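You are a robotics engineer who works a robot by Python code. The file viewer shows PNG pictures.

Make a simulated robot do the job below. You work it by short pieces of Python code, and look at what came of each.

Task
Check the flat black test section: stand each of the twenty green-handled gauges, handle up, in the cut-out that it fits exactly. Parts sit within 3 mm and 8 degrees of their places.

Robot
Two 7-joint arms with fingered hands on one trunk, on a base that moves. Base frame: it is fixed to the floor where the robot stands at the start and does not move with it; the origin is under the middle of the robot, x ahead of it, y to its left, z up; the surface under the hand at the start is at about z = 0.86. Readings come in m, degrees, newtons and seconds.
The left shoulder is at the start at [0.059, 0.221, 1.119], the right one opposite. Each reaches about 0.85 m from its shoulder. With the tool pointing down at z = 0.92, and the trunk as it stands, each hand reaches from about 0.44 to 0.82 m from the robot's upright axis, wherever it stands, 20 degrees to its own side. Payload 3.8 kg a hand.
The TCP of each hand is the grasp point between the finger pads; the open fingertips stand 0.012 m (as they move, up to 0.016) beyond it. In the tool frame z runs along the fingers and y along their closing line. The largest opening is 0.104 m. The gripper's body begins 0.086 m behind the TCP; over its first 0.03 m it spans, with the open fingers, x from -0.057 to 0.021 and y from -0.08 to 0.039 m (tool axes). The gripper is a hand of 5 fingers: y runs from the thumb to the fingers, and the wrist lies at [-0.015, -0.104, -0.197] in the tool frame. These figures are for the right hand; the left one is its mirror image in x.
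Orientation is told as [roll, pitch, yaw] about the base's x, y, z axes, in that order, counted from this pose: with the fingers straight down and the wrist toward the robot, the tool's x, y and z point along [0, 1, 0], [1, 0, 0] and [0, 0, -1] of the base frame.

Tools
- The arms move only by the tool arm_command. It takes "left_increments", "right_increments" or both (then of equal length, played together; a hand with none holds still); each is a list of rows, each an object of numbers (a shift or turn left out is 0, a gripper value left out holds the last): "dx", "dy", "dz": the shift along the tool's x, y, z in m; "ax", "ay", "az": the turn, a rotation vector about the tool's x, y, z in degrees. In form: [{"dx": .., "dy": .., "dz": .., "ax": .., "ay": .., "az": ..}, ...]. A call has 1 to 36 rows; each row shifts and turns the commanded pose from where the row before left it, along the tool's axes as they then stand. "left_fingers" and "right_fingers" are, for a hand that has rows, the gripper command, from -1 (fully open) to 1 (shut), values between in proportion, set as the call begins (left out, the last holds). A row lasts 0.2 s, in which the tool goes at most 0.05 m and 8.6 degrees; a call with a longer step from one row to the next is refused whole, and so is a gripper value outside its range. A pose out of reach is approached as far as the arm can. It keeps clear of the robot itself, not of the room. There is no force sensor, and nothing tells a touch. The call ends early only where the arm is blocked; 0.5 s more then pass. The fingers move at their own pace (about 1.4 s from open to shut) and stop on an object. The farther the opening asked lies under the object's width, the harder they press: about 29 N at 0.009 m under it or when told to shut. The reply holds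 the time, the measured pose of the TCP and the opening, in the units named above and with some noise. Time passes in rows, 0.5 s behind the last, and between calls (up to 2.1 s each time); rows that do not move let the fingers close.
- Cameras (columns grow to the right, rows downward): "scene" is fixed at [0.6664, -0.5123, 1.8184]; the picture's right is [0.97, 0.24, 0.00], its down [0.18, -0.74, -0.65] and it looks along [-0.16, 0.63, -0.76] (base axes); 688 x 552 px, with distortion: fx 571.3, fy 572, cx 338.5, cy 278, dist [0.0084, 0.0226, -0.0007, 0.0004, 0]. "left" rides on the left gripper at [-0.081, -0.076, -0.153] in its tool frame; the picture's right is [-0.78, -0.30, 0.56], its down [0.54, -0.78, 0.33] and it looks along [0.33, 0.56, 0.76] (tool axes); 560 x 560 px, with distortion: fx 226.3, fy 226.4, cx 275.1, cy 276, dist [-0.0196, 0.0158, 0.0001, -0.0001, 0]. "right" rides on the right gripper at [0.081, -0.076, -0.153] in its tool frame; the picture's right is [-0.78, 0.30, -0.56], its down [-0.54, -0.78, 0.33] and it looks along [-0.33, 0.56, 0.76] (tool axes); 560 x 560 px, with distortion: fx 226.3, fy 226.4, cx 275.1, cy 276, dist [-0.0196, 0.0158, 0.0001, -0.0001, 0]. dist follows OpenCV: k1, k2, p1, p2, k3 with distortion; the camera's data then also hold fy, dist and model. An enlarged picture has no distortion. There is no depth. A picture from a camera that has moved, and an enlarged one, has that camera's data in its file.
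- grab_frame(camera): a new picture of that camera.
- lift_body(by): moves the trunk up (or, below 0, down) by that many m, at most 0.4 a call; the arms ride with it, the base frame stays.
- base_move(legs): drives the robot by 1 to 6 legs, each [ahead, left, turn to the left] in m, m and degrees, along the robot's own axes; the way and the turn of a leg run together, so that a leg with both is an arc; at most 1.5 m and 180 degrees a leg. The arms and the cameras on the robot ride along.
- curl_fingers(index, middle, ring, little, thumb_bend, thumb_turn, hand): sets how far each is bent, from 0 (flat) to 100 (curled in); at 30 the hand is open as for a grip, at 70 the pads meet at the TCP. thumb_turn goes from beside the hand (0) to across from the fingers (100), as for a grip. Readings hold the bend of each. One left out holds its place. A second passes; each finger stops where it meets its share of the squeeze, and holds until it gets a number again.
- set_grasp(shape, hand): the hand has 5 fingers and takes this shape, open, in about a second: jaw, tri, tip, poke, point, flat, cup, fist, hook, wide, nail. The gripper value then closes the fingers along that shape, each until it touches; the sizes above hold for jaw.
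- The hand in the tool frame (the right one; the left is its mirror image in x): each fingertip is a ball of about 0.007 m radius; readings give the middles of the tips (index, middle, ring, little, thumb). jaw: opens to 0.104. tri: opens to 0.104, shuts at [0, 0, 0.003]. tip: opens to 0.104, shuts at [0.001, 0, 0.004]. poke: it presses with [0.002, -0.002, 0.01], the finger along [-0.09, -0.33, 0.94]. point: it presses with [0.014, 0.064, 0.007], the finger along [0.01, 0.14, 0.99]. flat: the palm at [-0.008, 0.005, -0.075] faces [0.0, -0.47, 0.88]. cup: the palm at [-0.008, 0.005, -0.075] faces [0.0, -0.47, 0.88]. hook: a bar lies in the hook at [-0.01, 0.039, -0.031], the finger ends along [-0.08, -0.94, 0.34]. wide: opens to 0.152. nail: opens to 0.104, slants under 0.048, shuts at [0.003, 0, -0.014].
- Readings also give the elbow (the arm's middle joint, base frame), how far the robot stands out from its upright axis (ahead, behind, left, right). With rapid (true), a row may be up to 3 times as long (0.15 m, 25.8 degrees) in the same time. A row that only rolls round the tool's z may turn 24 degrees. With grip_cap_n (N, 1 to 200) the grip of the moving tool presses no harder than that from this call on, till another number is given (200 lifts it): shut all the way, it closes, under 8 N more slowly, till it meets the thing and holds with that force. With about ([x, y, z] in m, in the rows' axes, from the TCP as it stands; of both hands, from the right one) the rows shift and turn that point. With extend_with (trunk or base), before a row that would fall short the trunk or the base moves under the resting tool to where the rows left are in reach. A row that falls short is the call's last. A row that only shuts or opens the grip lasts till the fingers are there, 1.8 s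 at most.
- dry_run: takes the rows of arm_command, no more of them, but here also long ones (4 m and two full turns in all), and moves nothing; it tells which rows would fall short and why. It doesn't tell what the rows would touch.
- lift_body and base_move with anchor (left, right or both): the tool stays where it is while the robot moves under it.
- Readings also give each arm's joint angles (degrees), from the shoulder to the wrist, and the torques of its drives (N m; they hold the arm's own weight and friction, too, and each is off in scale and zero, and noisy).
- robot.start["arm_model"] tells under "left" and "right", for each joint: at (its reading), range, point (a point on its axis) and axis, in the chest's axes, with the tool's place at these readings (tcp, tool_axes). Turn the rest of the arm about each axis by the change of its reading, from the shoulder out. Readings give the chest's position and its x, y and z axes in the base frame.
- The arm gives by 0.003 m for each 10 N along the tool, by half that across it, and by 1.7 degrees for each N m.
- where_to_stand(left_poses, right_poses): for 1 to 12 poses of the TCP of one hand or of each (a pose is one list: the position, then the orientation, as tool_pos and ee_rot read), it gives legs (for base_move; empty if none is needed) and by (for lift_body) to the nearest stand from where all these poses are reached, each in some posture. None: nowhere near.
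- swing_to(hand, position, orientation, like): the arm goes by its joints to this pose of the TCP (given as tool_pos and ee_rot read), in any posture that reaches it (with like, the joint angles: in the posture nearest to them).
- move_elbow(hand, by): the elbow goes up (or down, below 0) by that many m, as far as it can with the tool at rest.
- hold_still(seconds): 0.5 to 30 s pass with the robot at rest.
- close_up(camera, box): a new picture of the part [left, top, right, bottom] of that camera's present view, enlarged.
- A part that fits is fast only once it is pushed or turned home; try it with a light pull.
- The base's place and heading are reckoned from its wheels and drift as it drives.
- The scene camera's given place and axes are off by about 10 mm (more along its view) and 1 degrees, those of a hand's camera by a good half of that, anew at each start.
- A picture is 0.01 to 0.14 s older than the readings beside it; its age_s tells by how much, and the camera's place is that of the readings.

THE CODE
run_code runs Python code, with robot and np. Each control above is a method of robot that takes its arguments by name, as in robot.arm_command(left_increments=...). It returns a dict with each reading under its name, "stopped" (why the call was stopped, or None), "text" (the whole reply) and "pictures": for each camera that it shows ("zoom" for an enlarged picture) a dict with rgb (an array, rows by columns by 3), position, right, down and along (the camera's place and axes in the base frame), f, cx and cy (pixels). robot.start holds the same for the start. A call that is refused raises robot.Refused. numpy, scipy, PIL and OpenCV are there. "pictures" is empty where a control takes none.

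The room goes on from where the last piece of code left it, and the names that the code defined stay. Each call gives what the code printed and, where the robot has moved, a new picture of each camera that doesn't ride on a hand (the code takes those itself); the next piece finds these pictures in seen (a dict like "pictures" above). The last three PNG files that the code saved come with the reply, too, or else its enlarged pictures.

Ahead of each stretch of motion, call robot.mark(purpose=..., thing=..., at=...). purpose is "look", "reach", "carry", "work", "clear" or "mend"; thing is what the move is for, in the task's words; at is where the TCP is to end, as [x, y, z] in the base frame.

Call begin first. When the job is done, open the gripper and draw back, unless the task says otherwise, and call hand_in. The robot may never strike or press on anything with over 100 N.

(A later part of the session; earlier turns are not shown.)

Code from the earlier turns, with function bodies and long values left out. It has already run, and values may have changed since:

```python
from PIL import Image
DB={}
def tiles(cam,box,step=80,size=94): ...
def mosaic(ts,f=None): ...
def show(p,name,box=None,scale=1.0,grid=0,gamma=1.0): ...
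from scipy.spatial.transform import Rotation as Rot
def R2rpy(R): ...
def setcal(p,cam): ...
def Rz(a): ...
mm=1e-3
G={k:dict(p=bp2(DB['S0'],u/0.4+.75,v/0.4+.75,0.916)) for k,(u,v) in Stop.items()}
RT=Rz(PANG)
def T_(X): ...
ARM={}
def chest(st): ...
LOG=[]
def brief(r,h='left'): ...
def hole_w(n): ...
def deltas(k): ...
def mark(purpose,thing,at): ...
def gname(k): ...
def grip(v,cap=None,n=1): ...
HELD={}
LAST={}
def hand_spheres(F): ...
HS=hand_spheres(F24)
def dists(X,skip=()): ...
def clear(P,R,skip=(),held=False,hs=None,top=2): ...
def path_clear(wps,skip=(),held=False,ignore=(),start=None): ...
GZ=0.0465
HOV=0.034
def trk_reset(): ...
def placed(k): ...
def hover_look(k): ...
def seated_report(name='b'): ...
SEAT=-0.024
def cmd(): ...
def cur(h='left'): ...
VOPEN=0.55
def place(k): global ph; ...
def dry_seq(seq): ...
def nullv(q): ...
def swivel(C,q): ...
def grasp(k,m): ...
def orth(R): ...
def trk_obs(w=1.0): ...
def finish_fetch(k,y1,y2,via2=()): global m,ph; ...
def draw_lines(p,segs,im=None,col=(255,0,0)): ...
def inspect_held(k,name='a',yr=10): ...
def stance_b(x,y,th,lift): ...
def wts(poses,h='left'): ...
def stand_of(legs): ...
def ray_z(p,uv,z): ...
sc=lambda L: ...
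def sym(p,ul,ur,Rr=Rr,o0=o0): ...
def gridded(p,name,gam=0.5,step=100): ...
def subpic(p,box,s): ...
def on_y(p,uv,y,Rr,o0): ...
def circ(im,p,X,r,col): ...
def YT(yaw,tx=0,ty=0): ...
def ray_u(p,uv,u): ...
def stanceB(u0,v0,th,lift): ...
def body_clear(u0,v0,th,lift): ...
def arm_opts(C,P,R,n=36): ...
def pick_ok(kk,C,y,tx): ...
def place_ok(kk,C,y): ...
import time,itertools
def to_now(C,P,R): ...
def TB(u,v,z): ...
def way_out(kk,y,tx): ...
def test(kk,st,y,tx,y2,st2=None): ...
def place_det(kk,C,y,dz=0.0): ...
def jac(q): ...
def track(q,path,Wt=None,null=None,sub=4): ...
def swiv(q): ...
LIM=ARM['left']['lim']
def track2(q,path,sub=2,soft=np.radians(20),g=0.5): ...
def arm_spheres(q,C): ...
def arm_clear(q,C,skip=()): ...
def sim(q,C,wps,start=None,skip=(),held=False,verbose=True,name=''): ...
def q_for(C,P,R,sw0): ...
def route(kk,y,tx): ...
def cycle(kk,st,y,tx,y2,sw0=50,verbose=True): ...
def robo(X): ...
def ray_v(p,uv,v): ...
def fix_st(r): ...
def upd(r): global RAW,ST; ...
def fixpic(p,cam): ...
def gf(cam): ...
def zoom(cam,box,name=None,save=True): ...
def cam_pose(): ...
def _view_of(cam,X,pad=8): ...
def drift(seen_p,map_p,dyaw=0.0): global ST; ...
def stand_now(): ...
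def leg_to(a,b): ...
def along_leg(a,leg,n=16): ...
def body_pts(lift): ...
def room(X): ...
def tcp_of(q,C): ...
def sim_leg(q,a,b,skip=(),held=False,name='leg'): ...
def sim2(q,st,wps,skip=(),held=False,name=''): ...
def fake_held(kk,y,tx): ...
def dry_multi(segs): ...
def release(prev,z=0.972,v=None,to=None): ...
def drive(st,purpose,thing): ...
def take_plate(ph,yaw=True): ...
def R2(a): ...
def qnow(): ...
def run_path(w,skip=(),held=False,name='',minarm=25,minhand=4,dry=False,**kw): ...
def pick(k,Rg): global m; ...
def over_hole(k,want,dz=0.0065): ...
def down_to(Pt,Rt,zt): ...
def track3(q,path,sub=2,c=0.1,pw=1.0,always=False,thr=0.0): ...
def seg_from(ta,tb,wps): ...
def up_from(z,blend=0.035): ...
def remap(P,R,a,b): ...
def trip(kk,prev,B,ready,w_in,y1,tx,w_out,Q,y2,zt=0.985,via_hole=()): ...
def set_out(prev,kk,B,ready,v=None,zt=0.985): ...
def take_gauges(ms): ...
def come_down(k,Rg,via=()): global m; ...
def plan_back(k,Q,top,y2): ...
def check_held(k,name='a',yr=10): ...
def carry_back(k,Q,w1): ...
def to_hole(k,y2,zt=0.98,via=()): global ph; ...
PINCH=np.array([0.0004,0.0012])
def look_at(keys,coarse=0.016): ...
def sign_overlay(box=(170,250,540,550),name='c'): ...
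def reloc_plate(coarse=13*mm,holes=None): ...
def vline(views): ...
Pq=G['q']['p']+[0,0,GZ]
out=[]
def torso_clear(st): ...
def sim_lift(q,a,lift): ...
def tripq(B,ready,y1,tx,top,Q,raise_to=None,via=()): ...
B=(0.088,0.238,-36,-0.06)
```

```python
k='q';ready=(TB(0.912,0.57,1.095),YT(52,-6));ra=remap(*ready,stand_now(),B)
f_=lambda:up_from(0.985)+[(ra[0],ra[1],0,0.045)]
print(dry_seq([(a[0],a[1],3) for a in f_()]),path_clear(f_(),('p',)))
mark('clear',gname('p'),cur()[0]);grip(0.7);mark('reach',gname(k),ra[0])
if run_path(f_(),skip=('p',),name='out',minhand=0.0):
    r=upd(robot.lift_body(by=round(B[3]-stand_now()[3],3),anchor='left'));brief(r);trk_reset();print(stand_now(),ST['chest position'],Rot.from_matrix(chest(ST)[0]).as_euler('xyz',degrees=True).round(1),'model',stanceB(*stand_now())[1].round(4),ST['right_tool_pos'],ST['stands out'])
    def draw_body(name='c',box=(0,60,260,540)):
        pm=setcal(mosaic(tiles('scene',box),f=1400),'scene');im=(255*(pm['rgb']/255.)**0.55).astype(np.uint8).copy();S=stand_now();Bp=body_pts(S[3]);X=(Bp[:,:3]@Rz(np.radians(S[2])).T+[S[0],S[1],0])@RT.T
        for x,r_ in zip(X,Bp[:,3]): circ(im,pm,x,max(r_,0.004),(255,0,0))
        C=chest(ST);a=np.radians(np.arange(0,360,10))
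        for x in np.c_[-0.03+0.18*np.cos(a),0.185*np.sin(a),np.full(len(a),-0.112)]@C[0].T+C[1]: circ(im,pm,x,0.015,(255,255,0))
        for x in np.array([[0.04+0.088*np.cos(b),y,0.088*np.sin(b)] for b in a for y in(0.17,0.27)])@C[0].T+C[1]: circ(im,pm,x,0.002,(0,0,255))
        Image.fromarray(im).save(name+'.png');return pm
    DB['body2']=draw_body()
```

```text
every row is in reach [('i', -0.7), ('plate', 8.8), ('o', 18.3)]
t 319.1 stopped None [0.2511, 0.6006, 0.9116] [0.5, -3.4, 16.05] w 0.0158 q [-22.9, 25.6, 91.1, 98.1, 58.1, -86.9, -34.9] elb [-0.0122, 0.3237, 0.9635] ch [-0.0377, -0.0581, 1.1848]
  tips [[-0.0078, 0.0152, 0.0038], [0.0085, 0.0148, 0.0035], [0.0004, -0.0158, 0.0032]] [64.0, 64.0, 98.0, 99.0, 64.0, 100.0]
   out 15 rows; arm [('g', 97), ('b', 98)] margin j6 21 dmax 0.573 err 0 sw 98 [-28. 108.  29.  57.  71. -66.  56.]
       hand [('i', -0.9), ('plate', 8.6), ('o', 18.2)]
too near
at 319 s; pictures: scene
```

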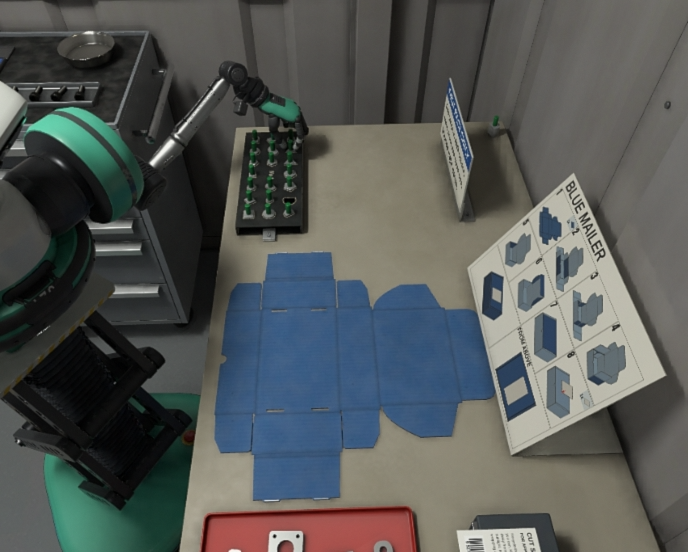

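```python
HS_open=HS;HS=hand_spheres(ST['left_fingertips'])
def draw_body(name='c',box=(0,60,260,540)):
    pm=setcal(mosaic(tiles('scene',box),f=1400),'scene');im=(255*(pm['rgb']/255.)**0.55).astype(np.uint8).copy();S=stand_now();Bp=body_pts(S[3]);X=(Bp[:,:3]@Rz(np.radians(S[2])).T+[S[0],S[1],0])@RT.T
    for x,r_ in zip(X,Bp[:,3]): circ(im,pm,x,max(r_,0.004),(255,0,0))
    C=chest(ST);a=np.radians(np.arange(0,360,10))
    for x in np.c_[-0.03+0.18*np.cos(a),0.185*np.sin(a),np.full(len(a),-0.112)]@C[0].T+C[1]: circ(im,pm,x,0.015,(255,255,0))
    for x in np.array([[0.04+0.088*np.cos(b),y,0.088*np.sin(b)] for b in a for y in(0.17,0.27)])@C[0].T+C[1]: circ(im,pm,x,0.002,(0,0,255))
    Image.fromarray(im).save(name+'.png');return pm
r=run_path(f_(),skip=('p',),name='out',minhand=1.5);HS=HS_open
if r:
    r=upd(robot.lift_body(by=round(B[3]-stand_now()[3],3),anchor='left'));brief(r);trk_reset();print(stand_now(),ST['chest position'],Rot.from_matrix(chest(ST)[0]).as_euler('xyz',degrees=True).round(1),'model',stanceB(*stand_now())[1].round(4),ST['right_tool_pos'],ST['stands out'])
    seated_report('a');DB['body2']=draw_body()
```

```text
out 15 rows; arm [('g', 97), ('b', 98)] margin j6 21 dmax 0.573 err 0 sw 98 [-28. 108.  29.  57.  71. -66.  56.]
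       hand [('i', 2.4), ('plate', 8.7), ('o', 17.9)]
15 rows; err mm [-1.3 -1.7  0.2] deg [ 0.2  -0.04  0.22] | cmd-meas before [-0.  -0.3 -0.6]
t 322.6 stopped None [0.6175, 0.5414, 1.0951] [0.1, -6.2, 56.25] w 0.0157 q [-28.8, 106.9, 32.4, 58.0, 68.8, -67.7, 56.2] elb [0.2157, 0.3852, 1.2502] ch [-0.0385, -0.0593, 1.1849]
t 325.1 stopped None [0.617, 0.5422, 1.0968] [-0.0, -6.2, 56.15] w 0.0157 q [-7.2, 110.5, 38.4, 52.3, 66.5, -81.4, 42.6] elb [0.2426, 0.3688, 1.1519] ch [0.0046, -0.0707, 1.0594]
(-0.0514, -0.0421, -32.04, -0.06) [0.0046, -0.0707, 1.0594] [ -0.   15.1 -16.3] model [ 0.0093 -0.0679  1.066 ] [0.2517, -0.6331, 1.1091] [0.503, 0.376, 0.814, 0.55]
seated depths {'a:B7': (-23.7, 0.87), 'b:C6': (-23.3, 0.9), 'c:A5': (-23.8, 0.89), 'd:C2': (-3.4, 0.01), 'e:A7': (-22.6, 0.91), 'f:B3': (-23.5, 0.87), 'g:C5': (-23.5, 0.89), 'h:A1': (-23.4, 0.83), 'i:B2': (-24.0, 0.82), 'j:C4': (-23.4, 0.89), 'k:C7': (-23.6, 0.87), 'l:B1': (-23.9, 0.83), 'm:A4': (-23.6, 0.86), 'n:C3': (-23.4, 0.86), 'o:A3': (-23.8, 0.79), 'p:A2': (-23.6, 0.76), 's:C1': (5.0, 0.04), 't:B6': (-23.2, 0.87), 'r:B5': (-23.4, 0.88)}
at 325 s; pictures: scene, a.png, c.png
```

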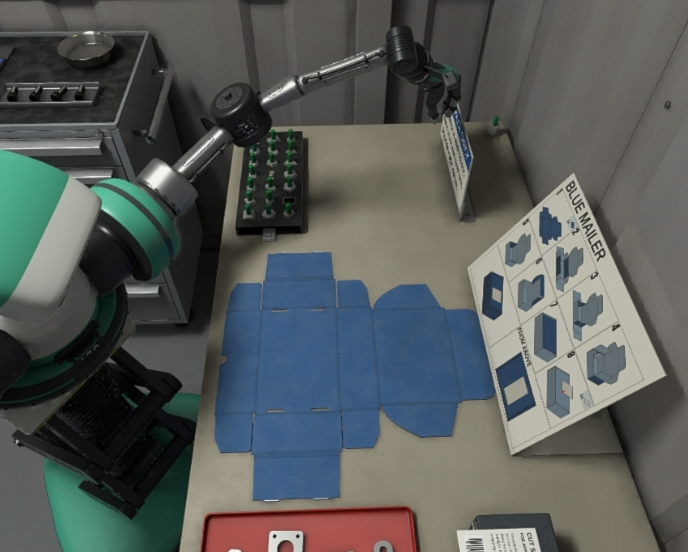

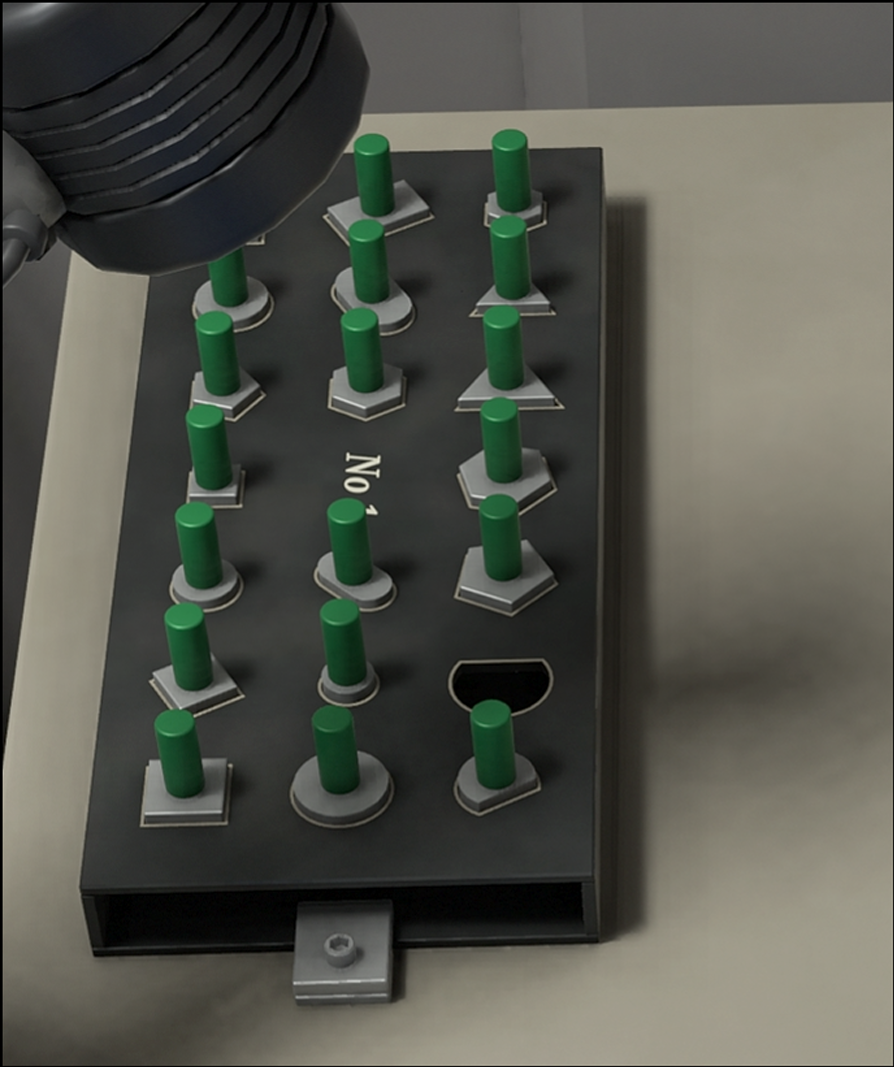

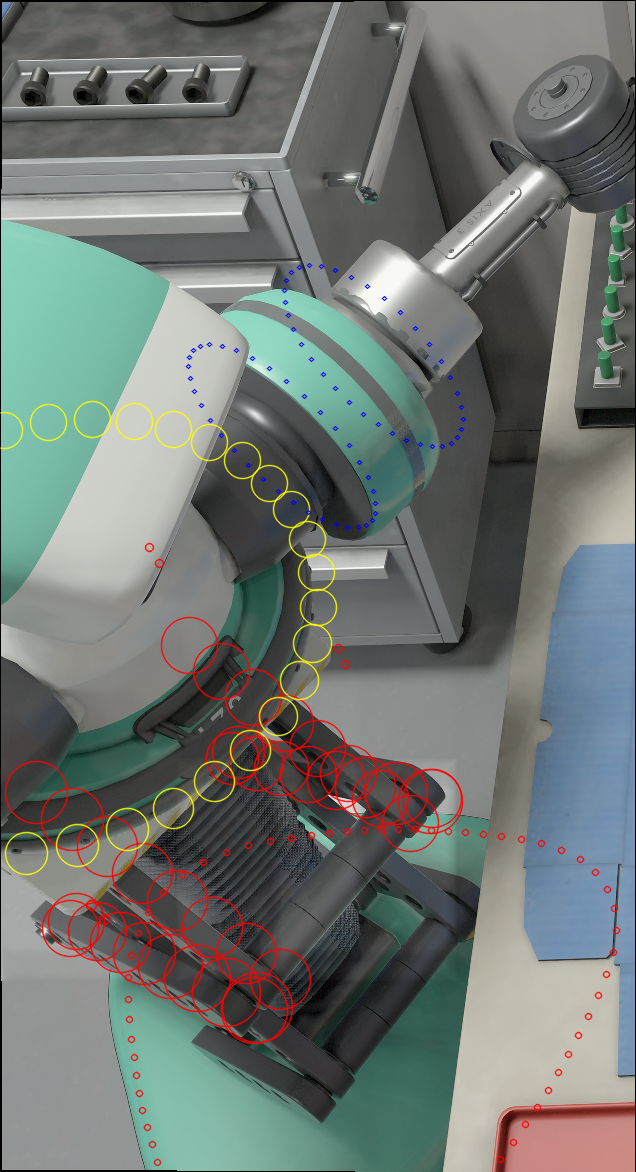

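```python
B=(0.09,0.238,-36,-0.06);S=stand_now();P_,R_=cur();out={}
for st in along_leg(S,leg_to(S,B),30):
    for n,v in clear(*remap(P_,R_,st,S),top=3): out[n]=min(out.get(n,1e9),v)
print(min(body_clear(*st) for st in along_leg(S,leg_to(S,B))),torso_clear(B),sorted(out.items(),key=lambda x:x[1])[:3])
drive(B,'reach',gname('q'));seen_=look_at('q')
if seen_: take_gauges(seen_)
print(body_clear(*stand_now()),torso_clear(stand_now()));DB['Ltop3']=sign_overlay((100,200,560,560))
```

```text
(29, 'slab') {'ring': ('plate', 32), 'shoulder': ('j', 51)} [('sign1', 30.9), ('wall', 47.7), ('q', 173.5)]
t 327.5 stopped None [0.7183, 0.7906, 1.0963] [0.2, -6.3, 51.75] w 0.0157 q [-7.3, 110.5, 38.4, 52.3, 66.6, -81.4, 42.7] elb [0.333, 0.6466, 1.15] ch [0.0623, 0.225, 1.0591]
leg [-0.0395, 0.3113, -3.96] took 2.4 s stand (0.0837, 0.2234, -36.44, -0.06) wanted (0.09, 0.238, -36, -0.06)
q map diff [ 0.1 -3.7  0. ] yaw -141.9 map -140.4 frac 0.86 rms 0.28
drift mended: mm [-0.1  3.7] deg -0.00 | stand (0.0847, 0.227, -36.44, -0.06)
(32, 'slab') {'ring': ('plate', 36), 'shoulder': ('g', 51)}
at 328 s; pictures: scene, a.png, c.png
```

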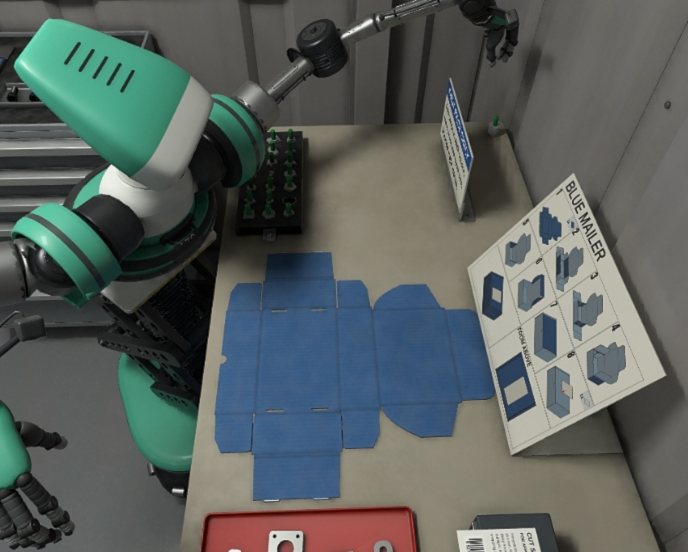

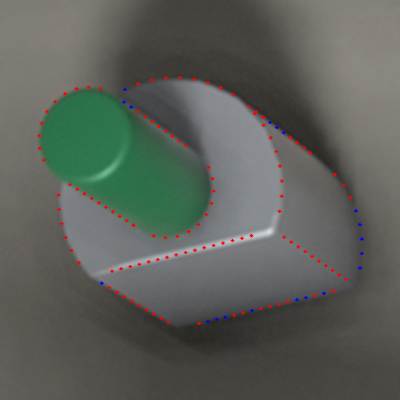

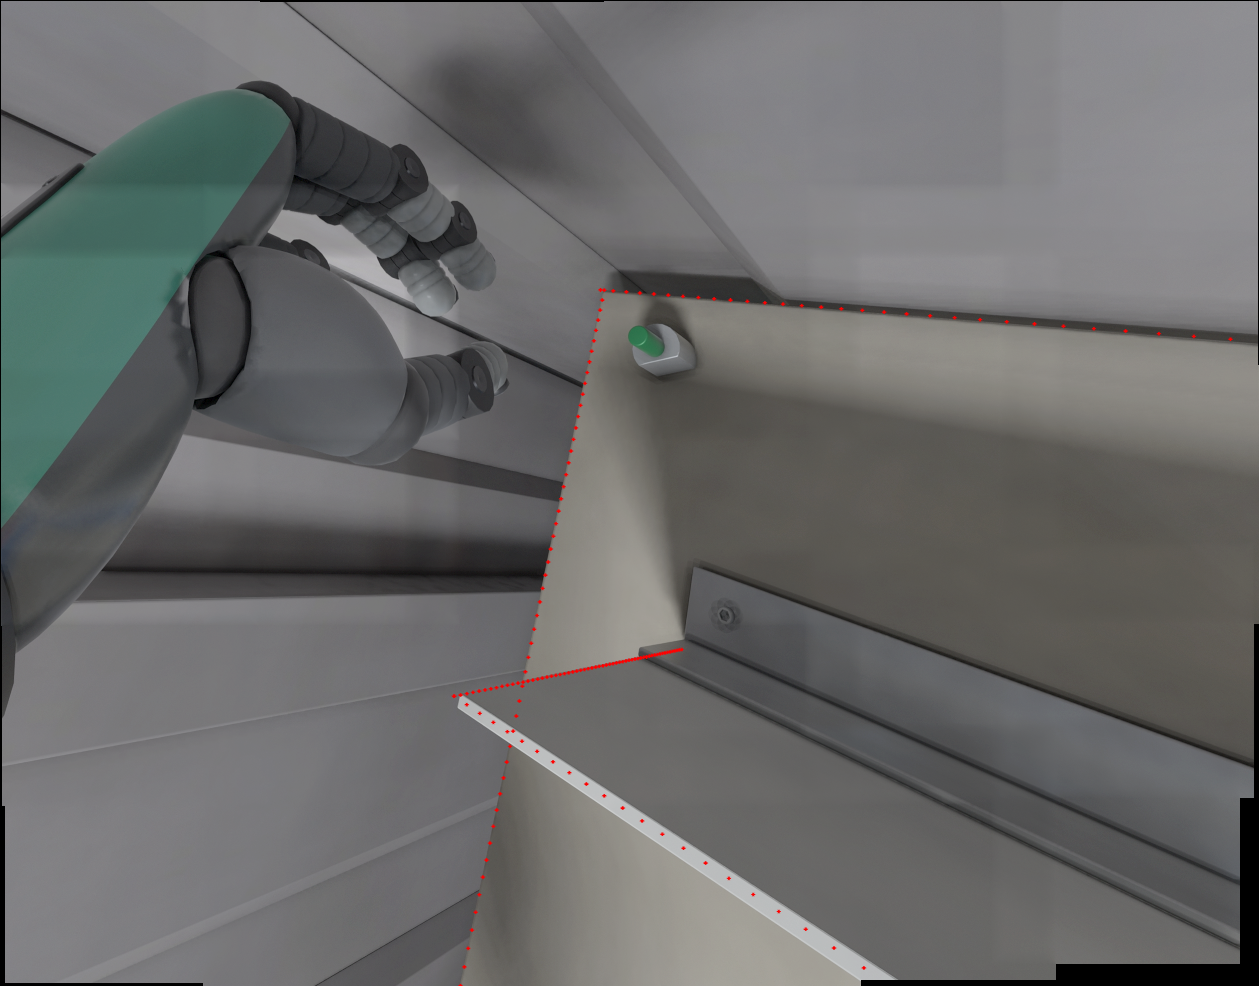

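```python
print('groove edge',vline([(DB['Ltop3'],[(524,5),(752,281)]),(DB['Lq'],[(125,15),(730,597)])]),'flat edge',vline([(DB['Ltop3'],[(556,5),(785,301)]),(DB['wallS'],[(445,468),(520,190)])]),'seam',vline([(DB['Ltop3'],[(287,3),(643,291)]),(DB['wallS'],[(413,380),(510,15)])]))
print('shadow line on z=0.86',T_(ray_z(DB['Ltop3'],[(625,272),(750,280)],0.86)).round(3))
for y1,tx in((56,-3),(50,-3),(56,-4.5),(62,-3)):
    Rg=YT(y1,tx);Pg=Pq-Rg@np.r_[PINCH,0];w=[(Pg+[0,0,0.085]-0.006*TB(1,0,0),Rg,0.04,0.04),(Pg+[0,0,HOV],Rg,0.005,0.02),(Pg,Rg,0,0.012)]
    print(y1,tx,clear(Pg,Rg,skip=('q',),top=2));sim(qnow(),chest(ST),w,start=cur(),skip=('q',));print('   ',dry_seq([(a[0],a[1],3) for a in w]+[(Pg+[0,0,0.085]-0.006*TB(1,0,0),Rg,3),(TB(0.905,0.565,1.122),YT(40,-4),3)]))
```

```text
groove edge (array([0.9979, 0.5338]), array([ 0.4, -0.4, -0.1,  0.1])) flat edge (array([1.0052, 0.5306]), array([ 0.3, -0.3,  1.1, -1.1])) seam (array([1.0296, 0.6614]), array([ 0.2, -0.2,  0.4, -0.4]))
shadow line on z=0.86 [[1.013 0.631 0.86 ]
 [1.012 0.547 0.86 ]]
56 -3 [('wall', 2.5), ('sign1', 30.6)]
    11 rows; arm [('sign1', 20), ('r', 104)] margin j1 31 dmax 0.602 err 0 sw 95 [-35. 108.  37.  44.  78. -60.  51.]
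    every row is in reach
50 -3 [('wall', 1.1), ('sign1', 26.6)]
    11 rows; arm [('sign1', 20), ('r', 103)] margin j1 34 dmax 0.600 err 0 sw 92 [-32. 105.  37.  46.  79. -58.  44.]
    every row is in reach
56 -4.5 [('wall', 3.2), ('sign1', 25.8)]
    11 rows; arm [('sign1', 17), ('r', 104)] margin j1 33 dmax 0.597 err 0 sw 94 [-33. 106.  35.  47.  75. -60.  54.]
    every row is in reach
62 -3 [('wall', 4.1), ('table', 35.5)]
    11 rows; arm [('sign1', 21), ('r', 104)] margin j1 28 dmax 0.606 err 0 sw 99 [-38. 110.  37.  41.  79. -63.  57.]
    every row is in reach
at 328 s; pictures: scene
```

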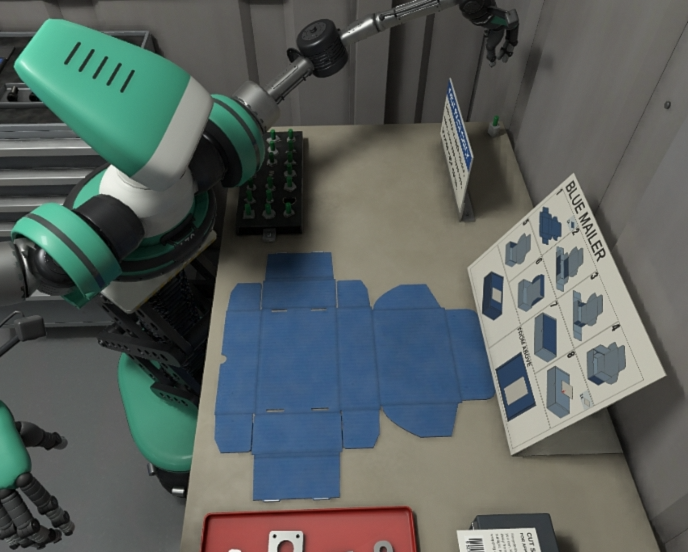

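```python
Rg=YT(58,-2.5);Pg=Pq-Rg@np.r_[PINCH,0];w=[(Pg+[0,0,0.085]-0.006*TB(1,0,0),Rg,0.04,0.04),(Pg+[0,0,HOV],Rg,0,0.02)]
mark('reach',gname('q'),Pg)
if run_path(w,skip=('q',),name='down',minarm=15,minhand=1.5,fingers=VOPEN,post=1):
    m=hover_look('q');show(LAST['hov'],'a');show(gf('left')['rgb'],'b',scale=1.5,gamma=0.75);sim(qnow(),chest(ST),[(Pg,Rg,0,0.012)],start=cur(),skip=('q',))
    z1=setcal(mosaic(tiles('scene',[400,20,570,160]),f=3000),'scene');show(z1,'c',gamma=0.7)
```

```text
down 8 rows; arm [('sign1', 51), ('r', 106)] margin j1 32 dmax 0.605 err 0 sw 94 [-34. 111.  38.  39.  80. -64.  49.]
       hand [('wall', 2.7), ('sign1', 48.1), ('table', 69.7)]
9 rows; err mm [-2.   0.9 -0.3] deg [-0.04  0.14  0.03] | cmd-meas before [0. 0. 0.]
t 329.6 stopped None [0.7487, 0.8356, 0.941] [0.1, -2.4, 58.05] w 0.0223 q [-33.4, 110.9, 37.4, 39.8, 79.8, -64.5, 49.0] elb [0.3678, 0.6376, 1.1086] ch [0.0623, 0.2286, 1.0583]
q seen at [0.7499 0.8359 0.8611] map diff [-1.3  0.8  0. ] yaw -142.4 map -140.4 frac 0.79 rms 0.45 in tool [-0.3 -0.  33.7]
    4 rows; arm [('sign1', 21), ('r', 103)] margin j1 30 dmax 0.603 err 0 sw 97 [-36. 109.  37.  42.  80. -61.  52.]
at 330 s; pictures: scene, a.png, b.png, c.png
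```

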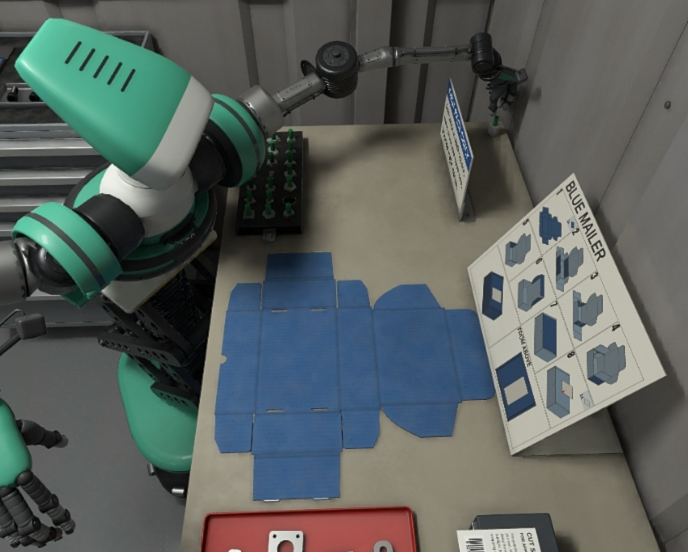

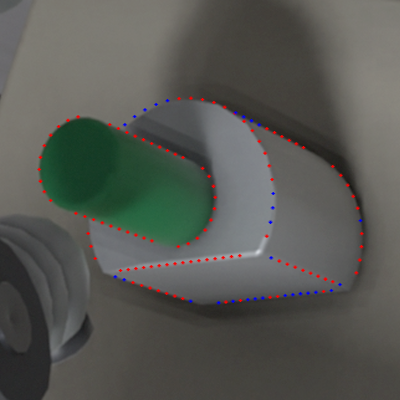

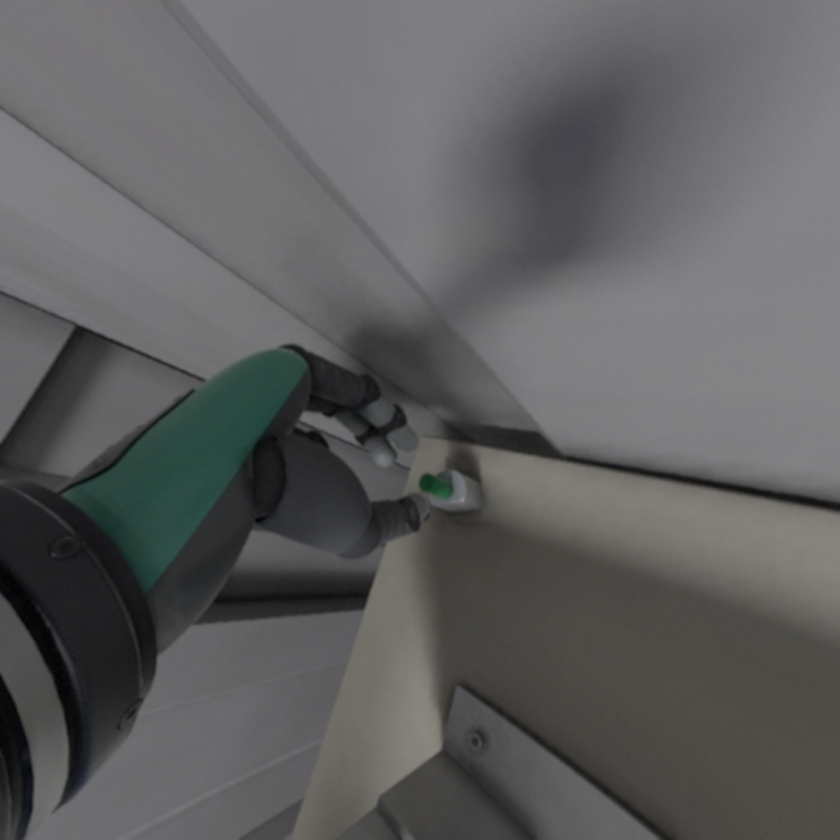

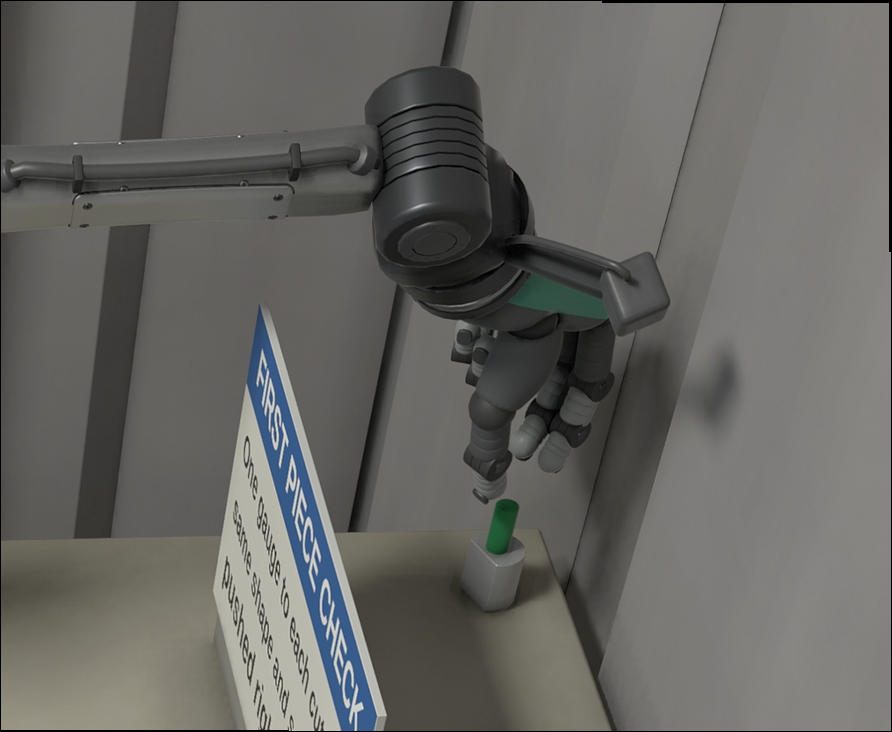

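```python
G['q']['yaw']=np.radians(-142);k='q';ok=pick('q',Rg)
if ok:
    p0,R0=cur();S=stand_now();Pt,Rt=over_hole(k,-55)
    w1=[(p0+[0,0,0.012],R0,0.002,0.012),(p0+[0,0,0.085]-0.01*TB(1,0,0),R0,0.04,0.035),(TB(0.9,0.565,1.124),YT(38,-3),0,0.045)]
    q2=sim(qnow(),chest(ST),w1,start=cur(),skip=(k,),name='lift')[0];print('       hand',path_clear(w1,(k,),True,ignore=('table',)))
    for Q,rz in (((-0.11,-0.02,-30,S[3]),0.11),((-0.1,-0.03,-34,S[3]),0.12),((-0.12,0.0,-24,S[3]),0.11)):
        sim_leg(q2,S,Q,skip=(k,),held=True,name=str(Q));q3=sim_lift(q2,Q,rz);Q2=Q[:3]+(rz,);sim2(q3,Q2,down_to(Pt,Rt,0.98),skip=(k,),held=True,name='to hole')
        print(dry_multi([(S,[(a[0],a[1],2) for a in w1]),(Q2,[(*remap(w1[-1][0],w1[-1][1],Q,S),3),(np.r_[Pt[:2],0.98],Rt,10),(Pt+[0,0,-0.031],Rt,3)])]))
```

```text
4 rows; err mm [-0.8  0.8  0.1] deg [-0.02  0.11 -0.12] | cmd-meas before [ 0.6 -0.4  0.1]
t 330.8 stopped None [0.7486, 0.836, 0.9077] [0.1, -2.4, 57.85] w 0.0223 q [-35.7, 109.0, 36.5, 42.4, 79.5, -61.3, 52.0] elb [0.3639, 0.6404, 1.099] ch [0.0625, 0.2285, 1.0583]
q seen at [0.7499 0.835  0.8611] map diff [-1.4 -0.1  0. ] yaw -143.2 map -142.0 frac 0.84 rms 0.37 in tool [-0.9  0.2  0.1]
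t 332.1 stopped None [0.7484, 0.8361, 0.9078] [0.1, -2.4, 57.85] w 0.0021 q [-35.7, 109.0, 36.5, 42.4, 79.5, -61.4, 52.0] elb [0.3639, 0.6404, 1.099] ch [0.0623, 0.2286, 1.0583]
  tips [[-0.0085, 0.0087, 0.0043], [0.0072, 0.0071, 0.0048], [-0.0003, -0.0107, 0.0025]] [67.0, 70.0, 96.0, 97.0, 69.0, 100.0]
coarse top 0.96 [0.9 0.5] score 0.759 yaw 2.5 tilt [0.8 0.3]
held q dx [ 0.11 -0.29 -0.52 -0.09 -0.4   0.15] sd [0.26 0.13 0.32 0.07 0.32 0.4 ] n [(80, 93)] med 1.08
in tool: bottom [-1.4 -1.8 46.5] grip pt [-1.6  0.5  2.5] axis deg [-0.3  2.9]
moved by [ 0.2 -0.1  0.1] yaw 2.0
lean in hand 2.9
tool at hole [0.413  0.3216 0.943 ] [ -0.3  -2.9 -54.9] seated clearance [('e', 2.7), ('c', 4.2), ('plate', 10.5)]
   lift 9 rows; arm [('sign1', 30), ('r', 104)] margin j1 31 dmax 0.601 err 0 sw 65 [ -5. 112.  42.  45.  75. -82.  23.]
       hand [('wall', 4.2), ('sign1', 33.1), ('sign2', 326.6)]
   (-0.11, -0.02, -30, -0.06) [-0.0276, -0.3132, 6.44] body (32, 'slab') [('sign1', 29.7), ('wall', 59.8), ('arm:g', 126)] hand ends at [0.658 0.411 1.13 ] yaw 45
   trunk to 0.11 margin j6 35 sw 95 [-30. 104.  33.  57.  77. -62.  38.]
   to hole 17 rows; arm [('cab', 91), ('j', 167)] margin j6 19 dmax 0.568 err 0 sw 46 [-24.  46.  55.  93.  89. -94. -68.]
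       hand [('plate', 4.9), ('c', 16.0), ('e', 20.0)]
every row is in reach
   (-0.1, -0.03, -34, -0.06) [-0.0027, -0.3163, 2.44] body (32, 'slab') [('sign1', 29.7), ('wall', 59.8), ('arm:g', 126)] hand ends at [0.696 0.346 1.13 ] yaw 41
   trunk to 0.12 margin j1 34 sw 96 [-32. 104.  32.  57.  77. -61.  39.]
   to hole 17 rows; arm [('cab', 111), ('j', 166)] margin j6 16 dmax 0.566 err 0 sw 44 [-28.  39.  63.  93.  87. -97. -72.]
       hand [('plate', 4.9), ('c', 16.0), ('e', 20.0)]
every row is in reach
   (-0.12, 0.0, -24, -0.06) [-0.0628, -0.2995, 12.44] body (32, 'slab') [('sign1', 29.7), ('wall', 59.8), ('arm:g', 126)] hand ends at [0.598 0.509 1.13 ] yaw 51
   trunk to 0.11 margin j6 35 sw 95 [-30. 104.  33.  57.  77. -62.  38.]
   to hole 18 rows; arm [('cab', 69), ('n', 177)] margin j6 29 dmax 0.569 err 0 sw 56 [-19.  56.  38.  91.  95. -84. -65.]
       hand [('plate', 4.9), ('c', 16.0), ('e', 20.0)]
every row is in reach
at 332 s; pictures: scene, b.png
```

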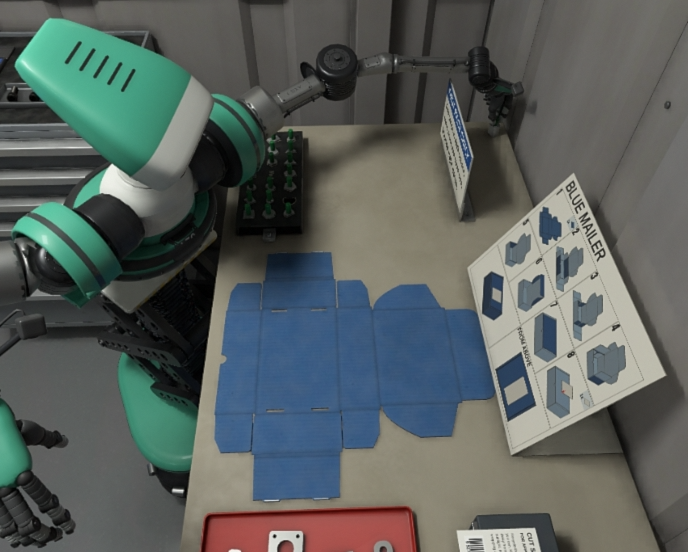

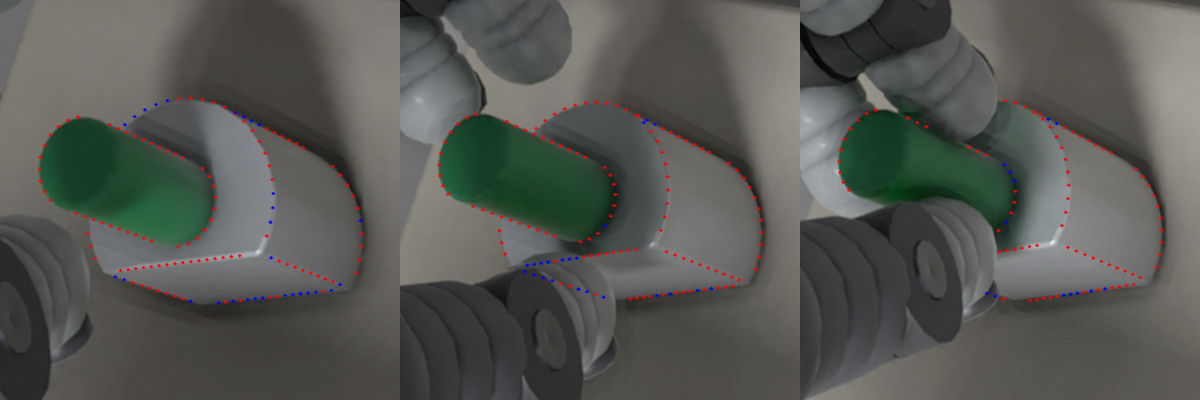

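```python
Q=(-0.11,-0.02,-30,S[3]);mark('carry',gname(k),w1[-1][0])
if run_path(w1,skip=(k,),held=True,name='lift',minarm=15,minhand=1.5):
    S=stand_now();P_,R_=cur();out={}
    for st in along_leg(S,leg_to(S,Q),30):
        for n,v in clear(*remap(P_,R_,st,S),(k,),True,top=3): out[n]=min(out.get(n,1e9),v)
    print('on the leg',sorted(out.items(),key=lambda x:x[1])[:3]);check_held(k,'b')
    if min(out.values())>12:
        drive(Q,'carry',gname(k));print(body_clear(*stand_now()[:3],0.11))
        r=upd(robot.lift_body(by=round(0.11-stand_now()[3],3),anchor='left'));brief(r);trk_reset();print([ST['left_fingertips'][i] for i in(0,1,4)]);ph=reloc_plate()
```

```text
lift 9 rows; arm [('sign1', 30), ('r', 104)] margin j1 31 dmax 0.601 err 0 sw 65 [ -5. 112.  42.  45.  75. -82.  23.]
       hand [('wall', 4.2), ('sign1', 33.1), ('sign2', 326.6)]
9 rows; err mm [-0.3  0.1 -0.7] deg [-0.19 -0.03 -0.08] | cmd-meas before [ 0.4 -0.5 -0.1]
t 334.2 stopped None [0.7032, 0.7974, 1.1229] [-0.2, -2.9, 37.95] w 0.0029 q [-4.7, 111.9, 40.8, 45.1, 75.7, -81.3, 22.5] elb [0.3256, 0.644, 1.1597] ch [0.0625, 0.2286, 1.0583]
on the leg [('sign1', 22.8), ('wall', 55.7), ('table', 215.2)]
coarse top 0.97 [1.2 1.7] score 0.675 yaw -10.0 tilt [2.5 1.3]
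held q dx [ 0.68  0.2   0.85  0.1  -0.74  0.52] sd [0.28 0.13 0.25 0.11 0.39 0.51] n [(82, 91)] med 0.5
in tool: bottom [-0.5 -2.5 46.3] grip pt [-1.5  1.6  2.5] axis deg [-1.4  5.4]
slip in hand mm [ 0.9 -0.8 -0.6] deg [2.7 0.4 9.1] [[-0.0085, 0.0087, 0.0043], [0.0087, 0.0069, 0.004], [0.001, -0.0099, 0.0029]] [68.0, 70.0, 100.0, 100.0, 68.0, 100.0]
t 336.9 stopped None [0.518, 0.5812, 1.1253] [-0.2, -3.0, 44.55] w 0.0016 q [-4.8, 112.0, 40.8, 45.0, 75.8, -81.3, 22.6] elb [0.1633, 0.3867, 1.1601] ch [-0.0542, -0.0563, 1.058]
leg [-0.0276, -0.3132, 6.44] took 2.7 s stand (-0.1057, -0.0146, -30.14, -0.06) wanted (-0.11, -0.02, -30, -0.06)
(181, 'slab')
t 340.1 stopped None [0.5178, 0.5834, 1.1228] [-0.1, -2.8, 44.55] w 0.0016 q [-28.3, 102.7, 30.2, 58.0, 76.6, -61.1, 38.9] elb [0.112, 0.4237, 1.2902] ch [-0.1097, -0.0407, 1.2363]
[[-0.0094, 0.0083, 0.0054], [0.0098, 0.0058, 0.0044], [0.001, -0.0099, 0.0029]]
plate [-0.14  0.03 -0.01  0.58  2.86  0.58] 48 rms 0.17 frac 0.96 ['A1', 'A2', 'A3']
at 340 s; pictures: scene, b.png, c.png
```

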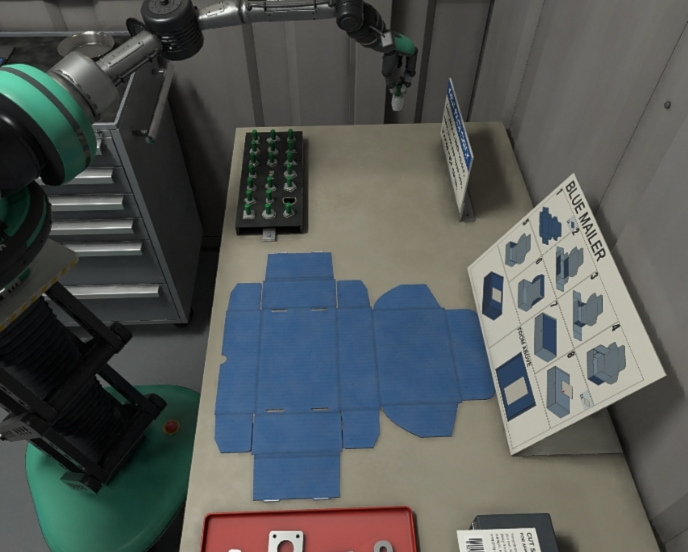

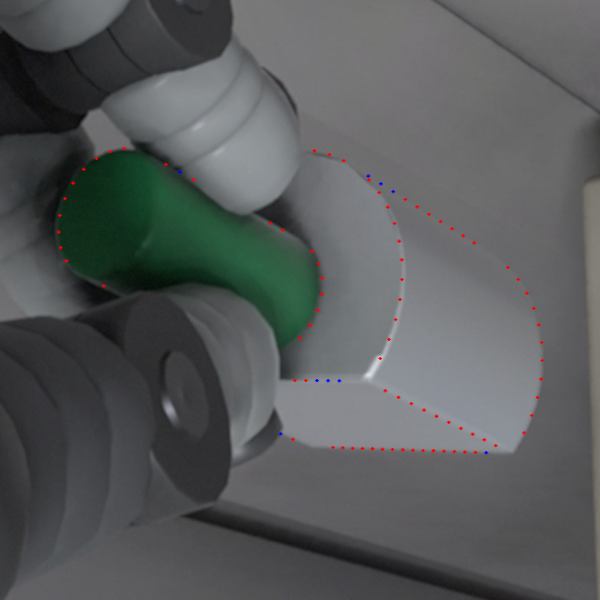

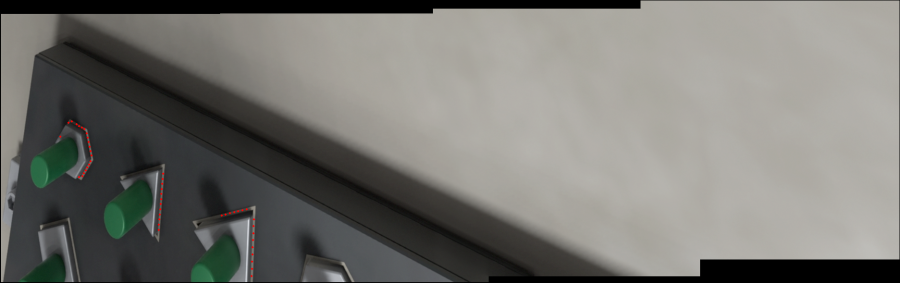

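```python
take_plate(ph,yaw=False);check_held(k,'b',yr=12.5)
to_hole('q',-48,via=[(TB(0.52,0.37,1.04),YT(-5,-4),0.06,0.045)])
```

```text
drift mended: mm [-0.6 -2.9] deg -0.00 | stand (-0.1069, -0.0169, -30.14, 0.11)
coarse top 0.96 [-0.3 -0.1] score 0.716 yaw 2.5 tilt [3.5 1.5]
held q dx [ 0.27  0.46 -0.7   0.31 -0.11 -0.31] sd [0.28 0.12 0.25 0.07 0.39 0.51] n [(90, 92)] med 0.66
in tool: bottom [-0.1 -3.6 46.5] grip pt [-1.7  1.3  2.8] axis deg [-2.1  6.5]
slip in hand mm [ 0.4 -1.1  0.2] deg [ 1.   0.9 -1.8] [[-0.0094, 0.0083, 0.0054], [0.0098, 0.0058, 0.0044], [0.001, -0.0099, 0.0029]] [67.0, 70.0, 100.0, 100.0, 68.0, 100.0]
tool at hole [0.4126 0.3228 0.9426] [ -2.1  -6.5 -47.5] seated clearance [('c', 4.4), ('e', 5.9), ('plate', 8.9)]
every row is in reach
   to hole 16 rows; arm [('cab', 89), ('j', 159)] margin j6 20 dmax 0.562 err 0 sw 42 [-24.  41.  58.  95.  88. -93. -63.]
       hand [('plate', 4.9), ('c', 16.0), ('e', 20.0)]
17 rows; err mm [ 0.7 -0.3  0.1] deg [ 0.16  0.09 -0.11] | cmd-meas before [0. 0. 0.]
t 343.8 stopped None [0.3047, 0.4258, 0.9434] [-2.0, -6.3, -47.55] w 0.0011 q [-24.1, 41.2, 57.7, 94.6, 88.6, -91.8, -63.3] elb [-0.0455, 0.3866, 1.0521] ch [-0.1116, -0.0446, 1.2371]
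[[-0.0091, 0.0082, 0.0058], [0.0098, 0.0058, 0.0044], [0.001, -0.0099, 0.0029]] [67.0, 70.0, 100.0, 100.0, 69.0, 100.0]
plate [-0.04 -0.03 -0.11 -0.54  1.08  0.08] 103 0.21 ['A4', 'A5', 'A6', 'A7', 'B6', 'B7', 'C7']
coarse top 0.97 [-0.1  0.6] score 0.853 yaw 0.0 tilt [0.7 0.9]
held q dx [ 0.3  -0.84  0.68  0.08 -0.06 -0.26] sd [0.11 0.26 0.3  0.37 0.1  0.46] n [(88, 91)] med 0.59
  rel: bottom mm [ 1.33 -1.37  6.13] tilt deg [-0.08  0.61] yaw 0.67
scene shift [-0.44  0.47  0.66]
held q dx [ 0.06  0.35 -0.24  0.43 -0.11 -0.53] sd [0.1  0.15 0.26 0.08 0.05 0.07] n [(88, 91), (61, 68)] med 0.66
  rel: bottom mm [ 1.49 -1.43  5.6 ] tilt deg [0.27 0.55] yaw 0.43
in tool: bottom [-0.2 -3.3 47.4] grip pt [-1.3  1.3  3.6] axis deg [-1.5  6. ]
slip in hand mm [-0.1  0.3  0.8] deg [-0.5 -0.6 -0.5]
at 344 s; pictures: scene, b.png, a.png
```

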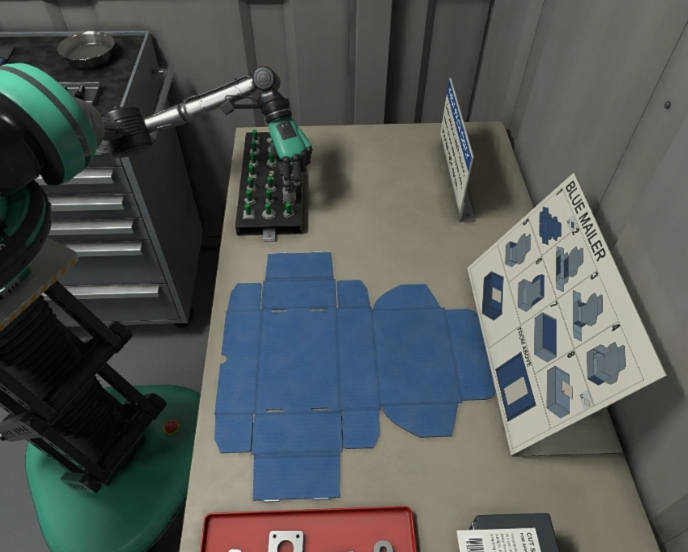

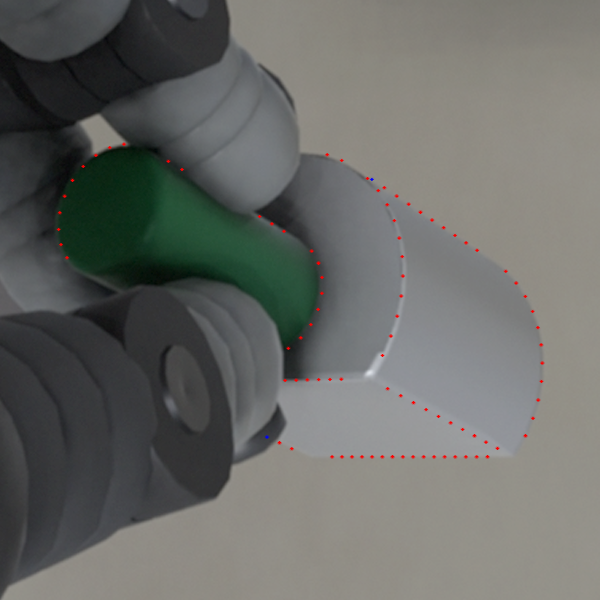

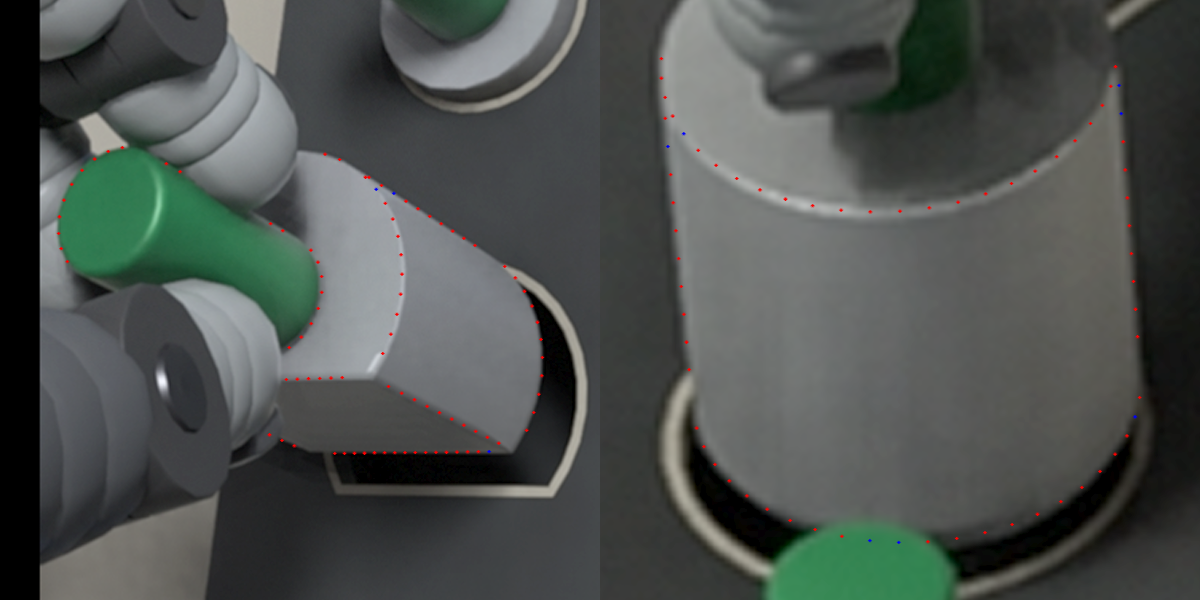

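```python
z=place(k)
print(z)
```

```text
2 rows; err mm [ 0.1 -0.   0.1] deg [ 0.09 -0.15  0.05] | cmd-meas before [-0.2  0.2 -0.1]
t 344.3 stopped None [0.3034, 0.4262, 0.941] [-1.3, -6.0, -48.05] w 0.0011 q [-24.5, 40.8, 58.0, 95.0, 88.3, -91.7, -64.2] elb [-0.05, 0.384, 1.0453] ch [-0.1117, -0.0446, 1.2371]
[[-0.0091, 0.0082, 0.0058], [0.0098, 0.0058, 0.0044], [0.001, -0.0099, 0.0029]] [67.0, 70.0, 100.0, 100.0, 69.0, 100.0]
plate [ 0.04 -0.02 -0.02  0.18  1.07 -0.41] 102 0.24 ['A4', 'A5', 'A6', 'A7', 'B5', 'B6', 'B7', 'C7']
coarse top 0.96 [ 0.2 -0.1] score 0.869 yaw 0.0 tilt [ 1.5 -0.2]
held q dx [-0.24 -1.82  0.67 -0.18  0.12  0.21] sd [0.12 0.27 0.3  0.39 0.1  0.48] n [(89, 93)] med 1.01
  rel: bottom mm [-0.62 -0.07  3.95] tilt deg [-0.34  0.05] yaw 0.64
scene shift [0.46 0.39 0.22]
held q dx [ 0.03  0.2  -0.2   0.15 -0.05 -0.17] sd [0.11 0.16 0.27 0.07 0.06 0.08] n [(89, 93), (56, 68)] med 0.96
  rel: bottom mm [-0.63 -0.09  3.78] tilt deg [-0.14  0.01] yaw 0.44
in tool: bottom [-0.2 -3.3 47.3] grip pt [-1.3  1.3  3.6] axis deg [-1.4  6. ]
slip in hand mm [-0.1  0.  -0. ] deg [-0.1  0.  -0.5]
8 rows; err mm [-0.5  0.3  0.6] deg [ 0.03 -0.18  0.29] | cmd-meas before [-0.1  0.2 -0.2]
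t 347.0 stopped None [0.3032, 0.4267, 0.913] [-1.2, -6.1, -48.15] w 0.0011 q [-24.1, 39.1, 55.6, 93.0, 87.0, -89.5, -67.4] elb [-0.0494, 0.3792, 1.0406] ch [-0.1117, -0.0448, 1.2371]
[[-0.0091, 0.0082, 0.0058], [0.0098, 0.0058, 0.0044], [0.001, -0.0099, 0.0029]] [67.0, 70.0, 100.0, 100.0, 69.0, 100.0]
depth by handle top: -24.5 mm (seat -24.0) score 0.95 | by arm -24.5 plate seen
-0.024499999999999994
at 347 s; pictures: scene, b.png, a.png
```

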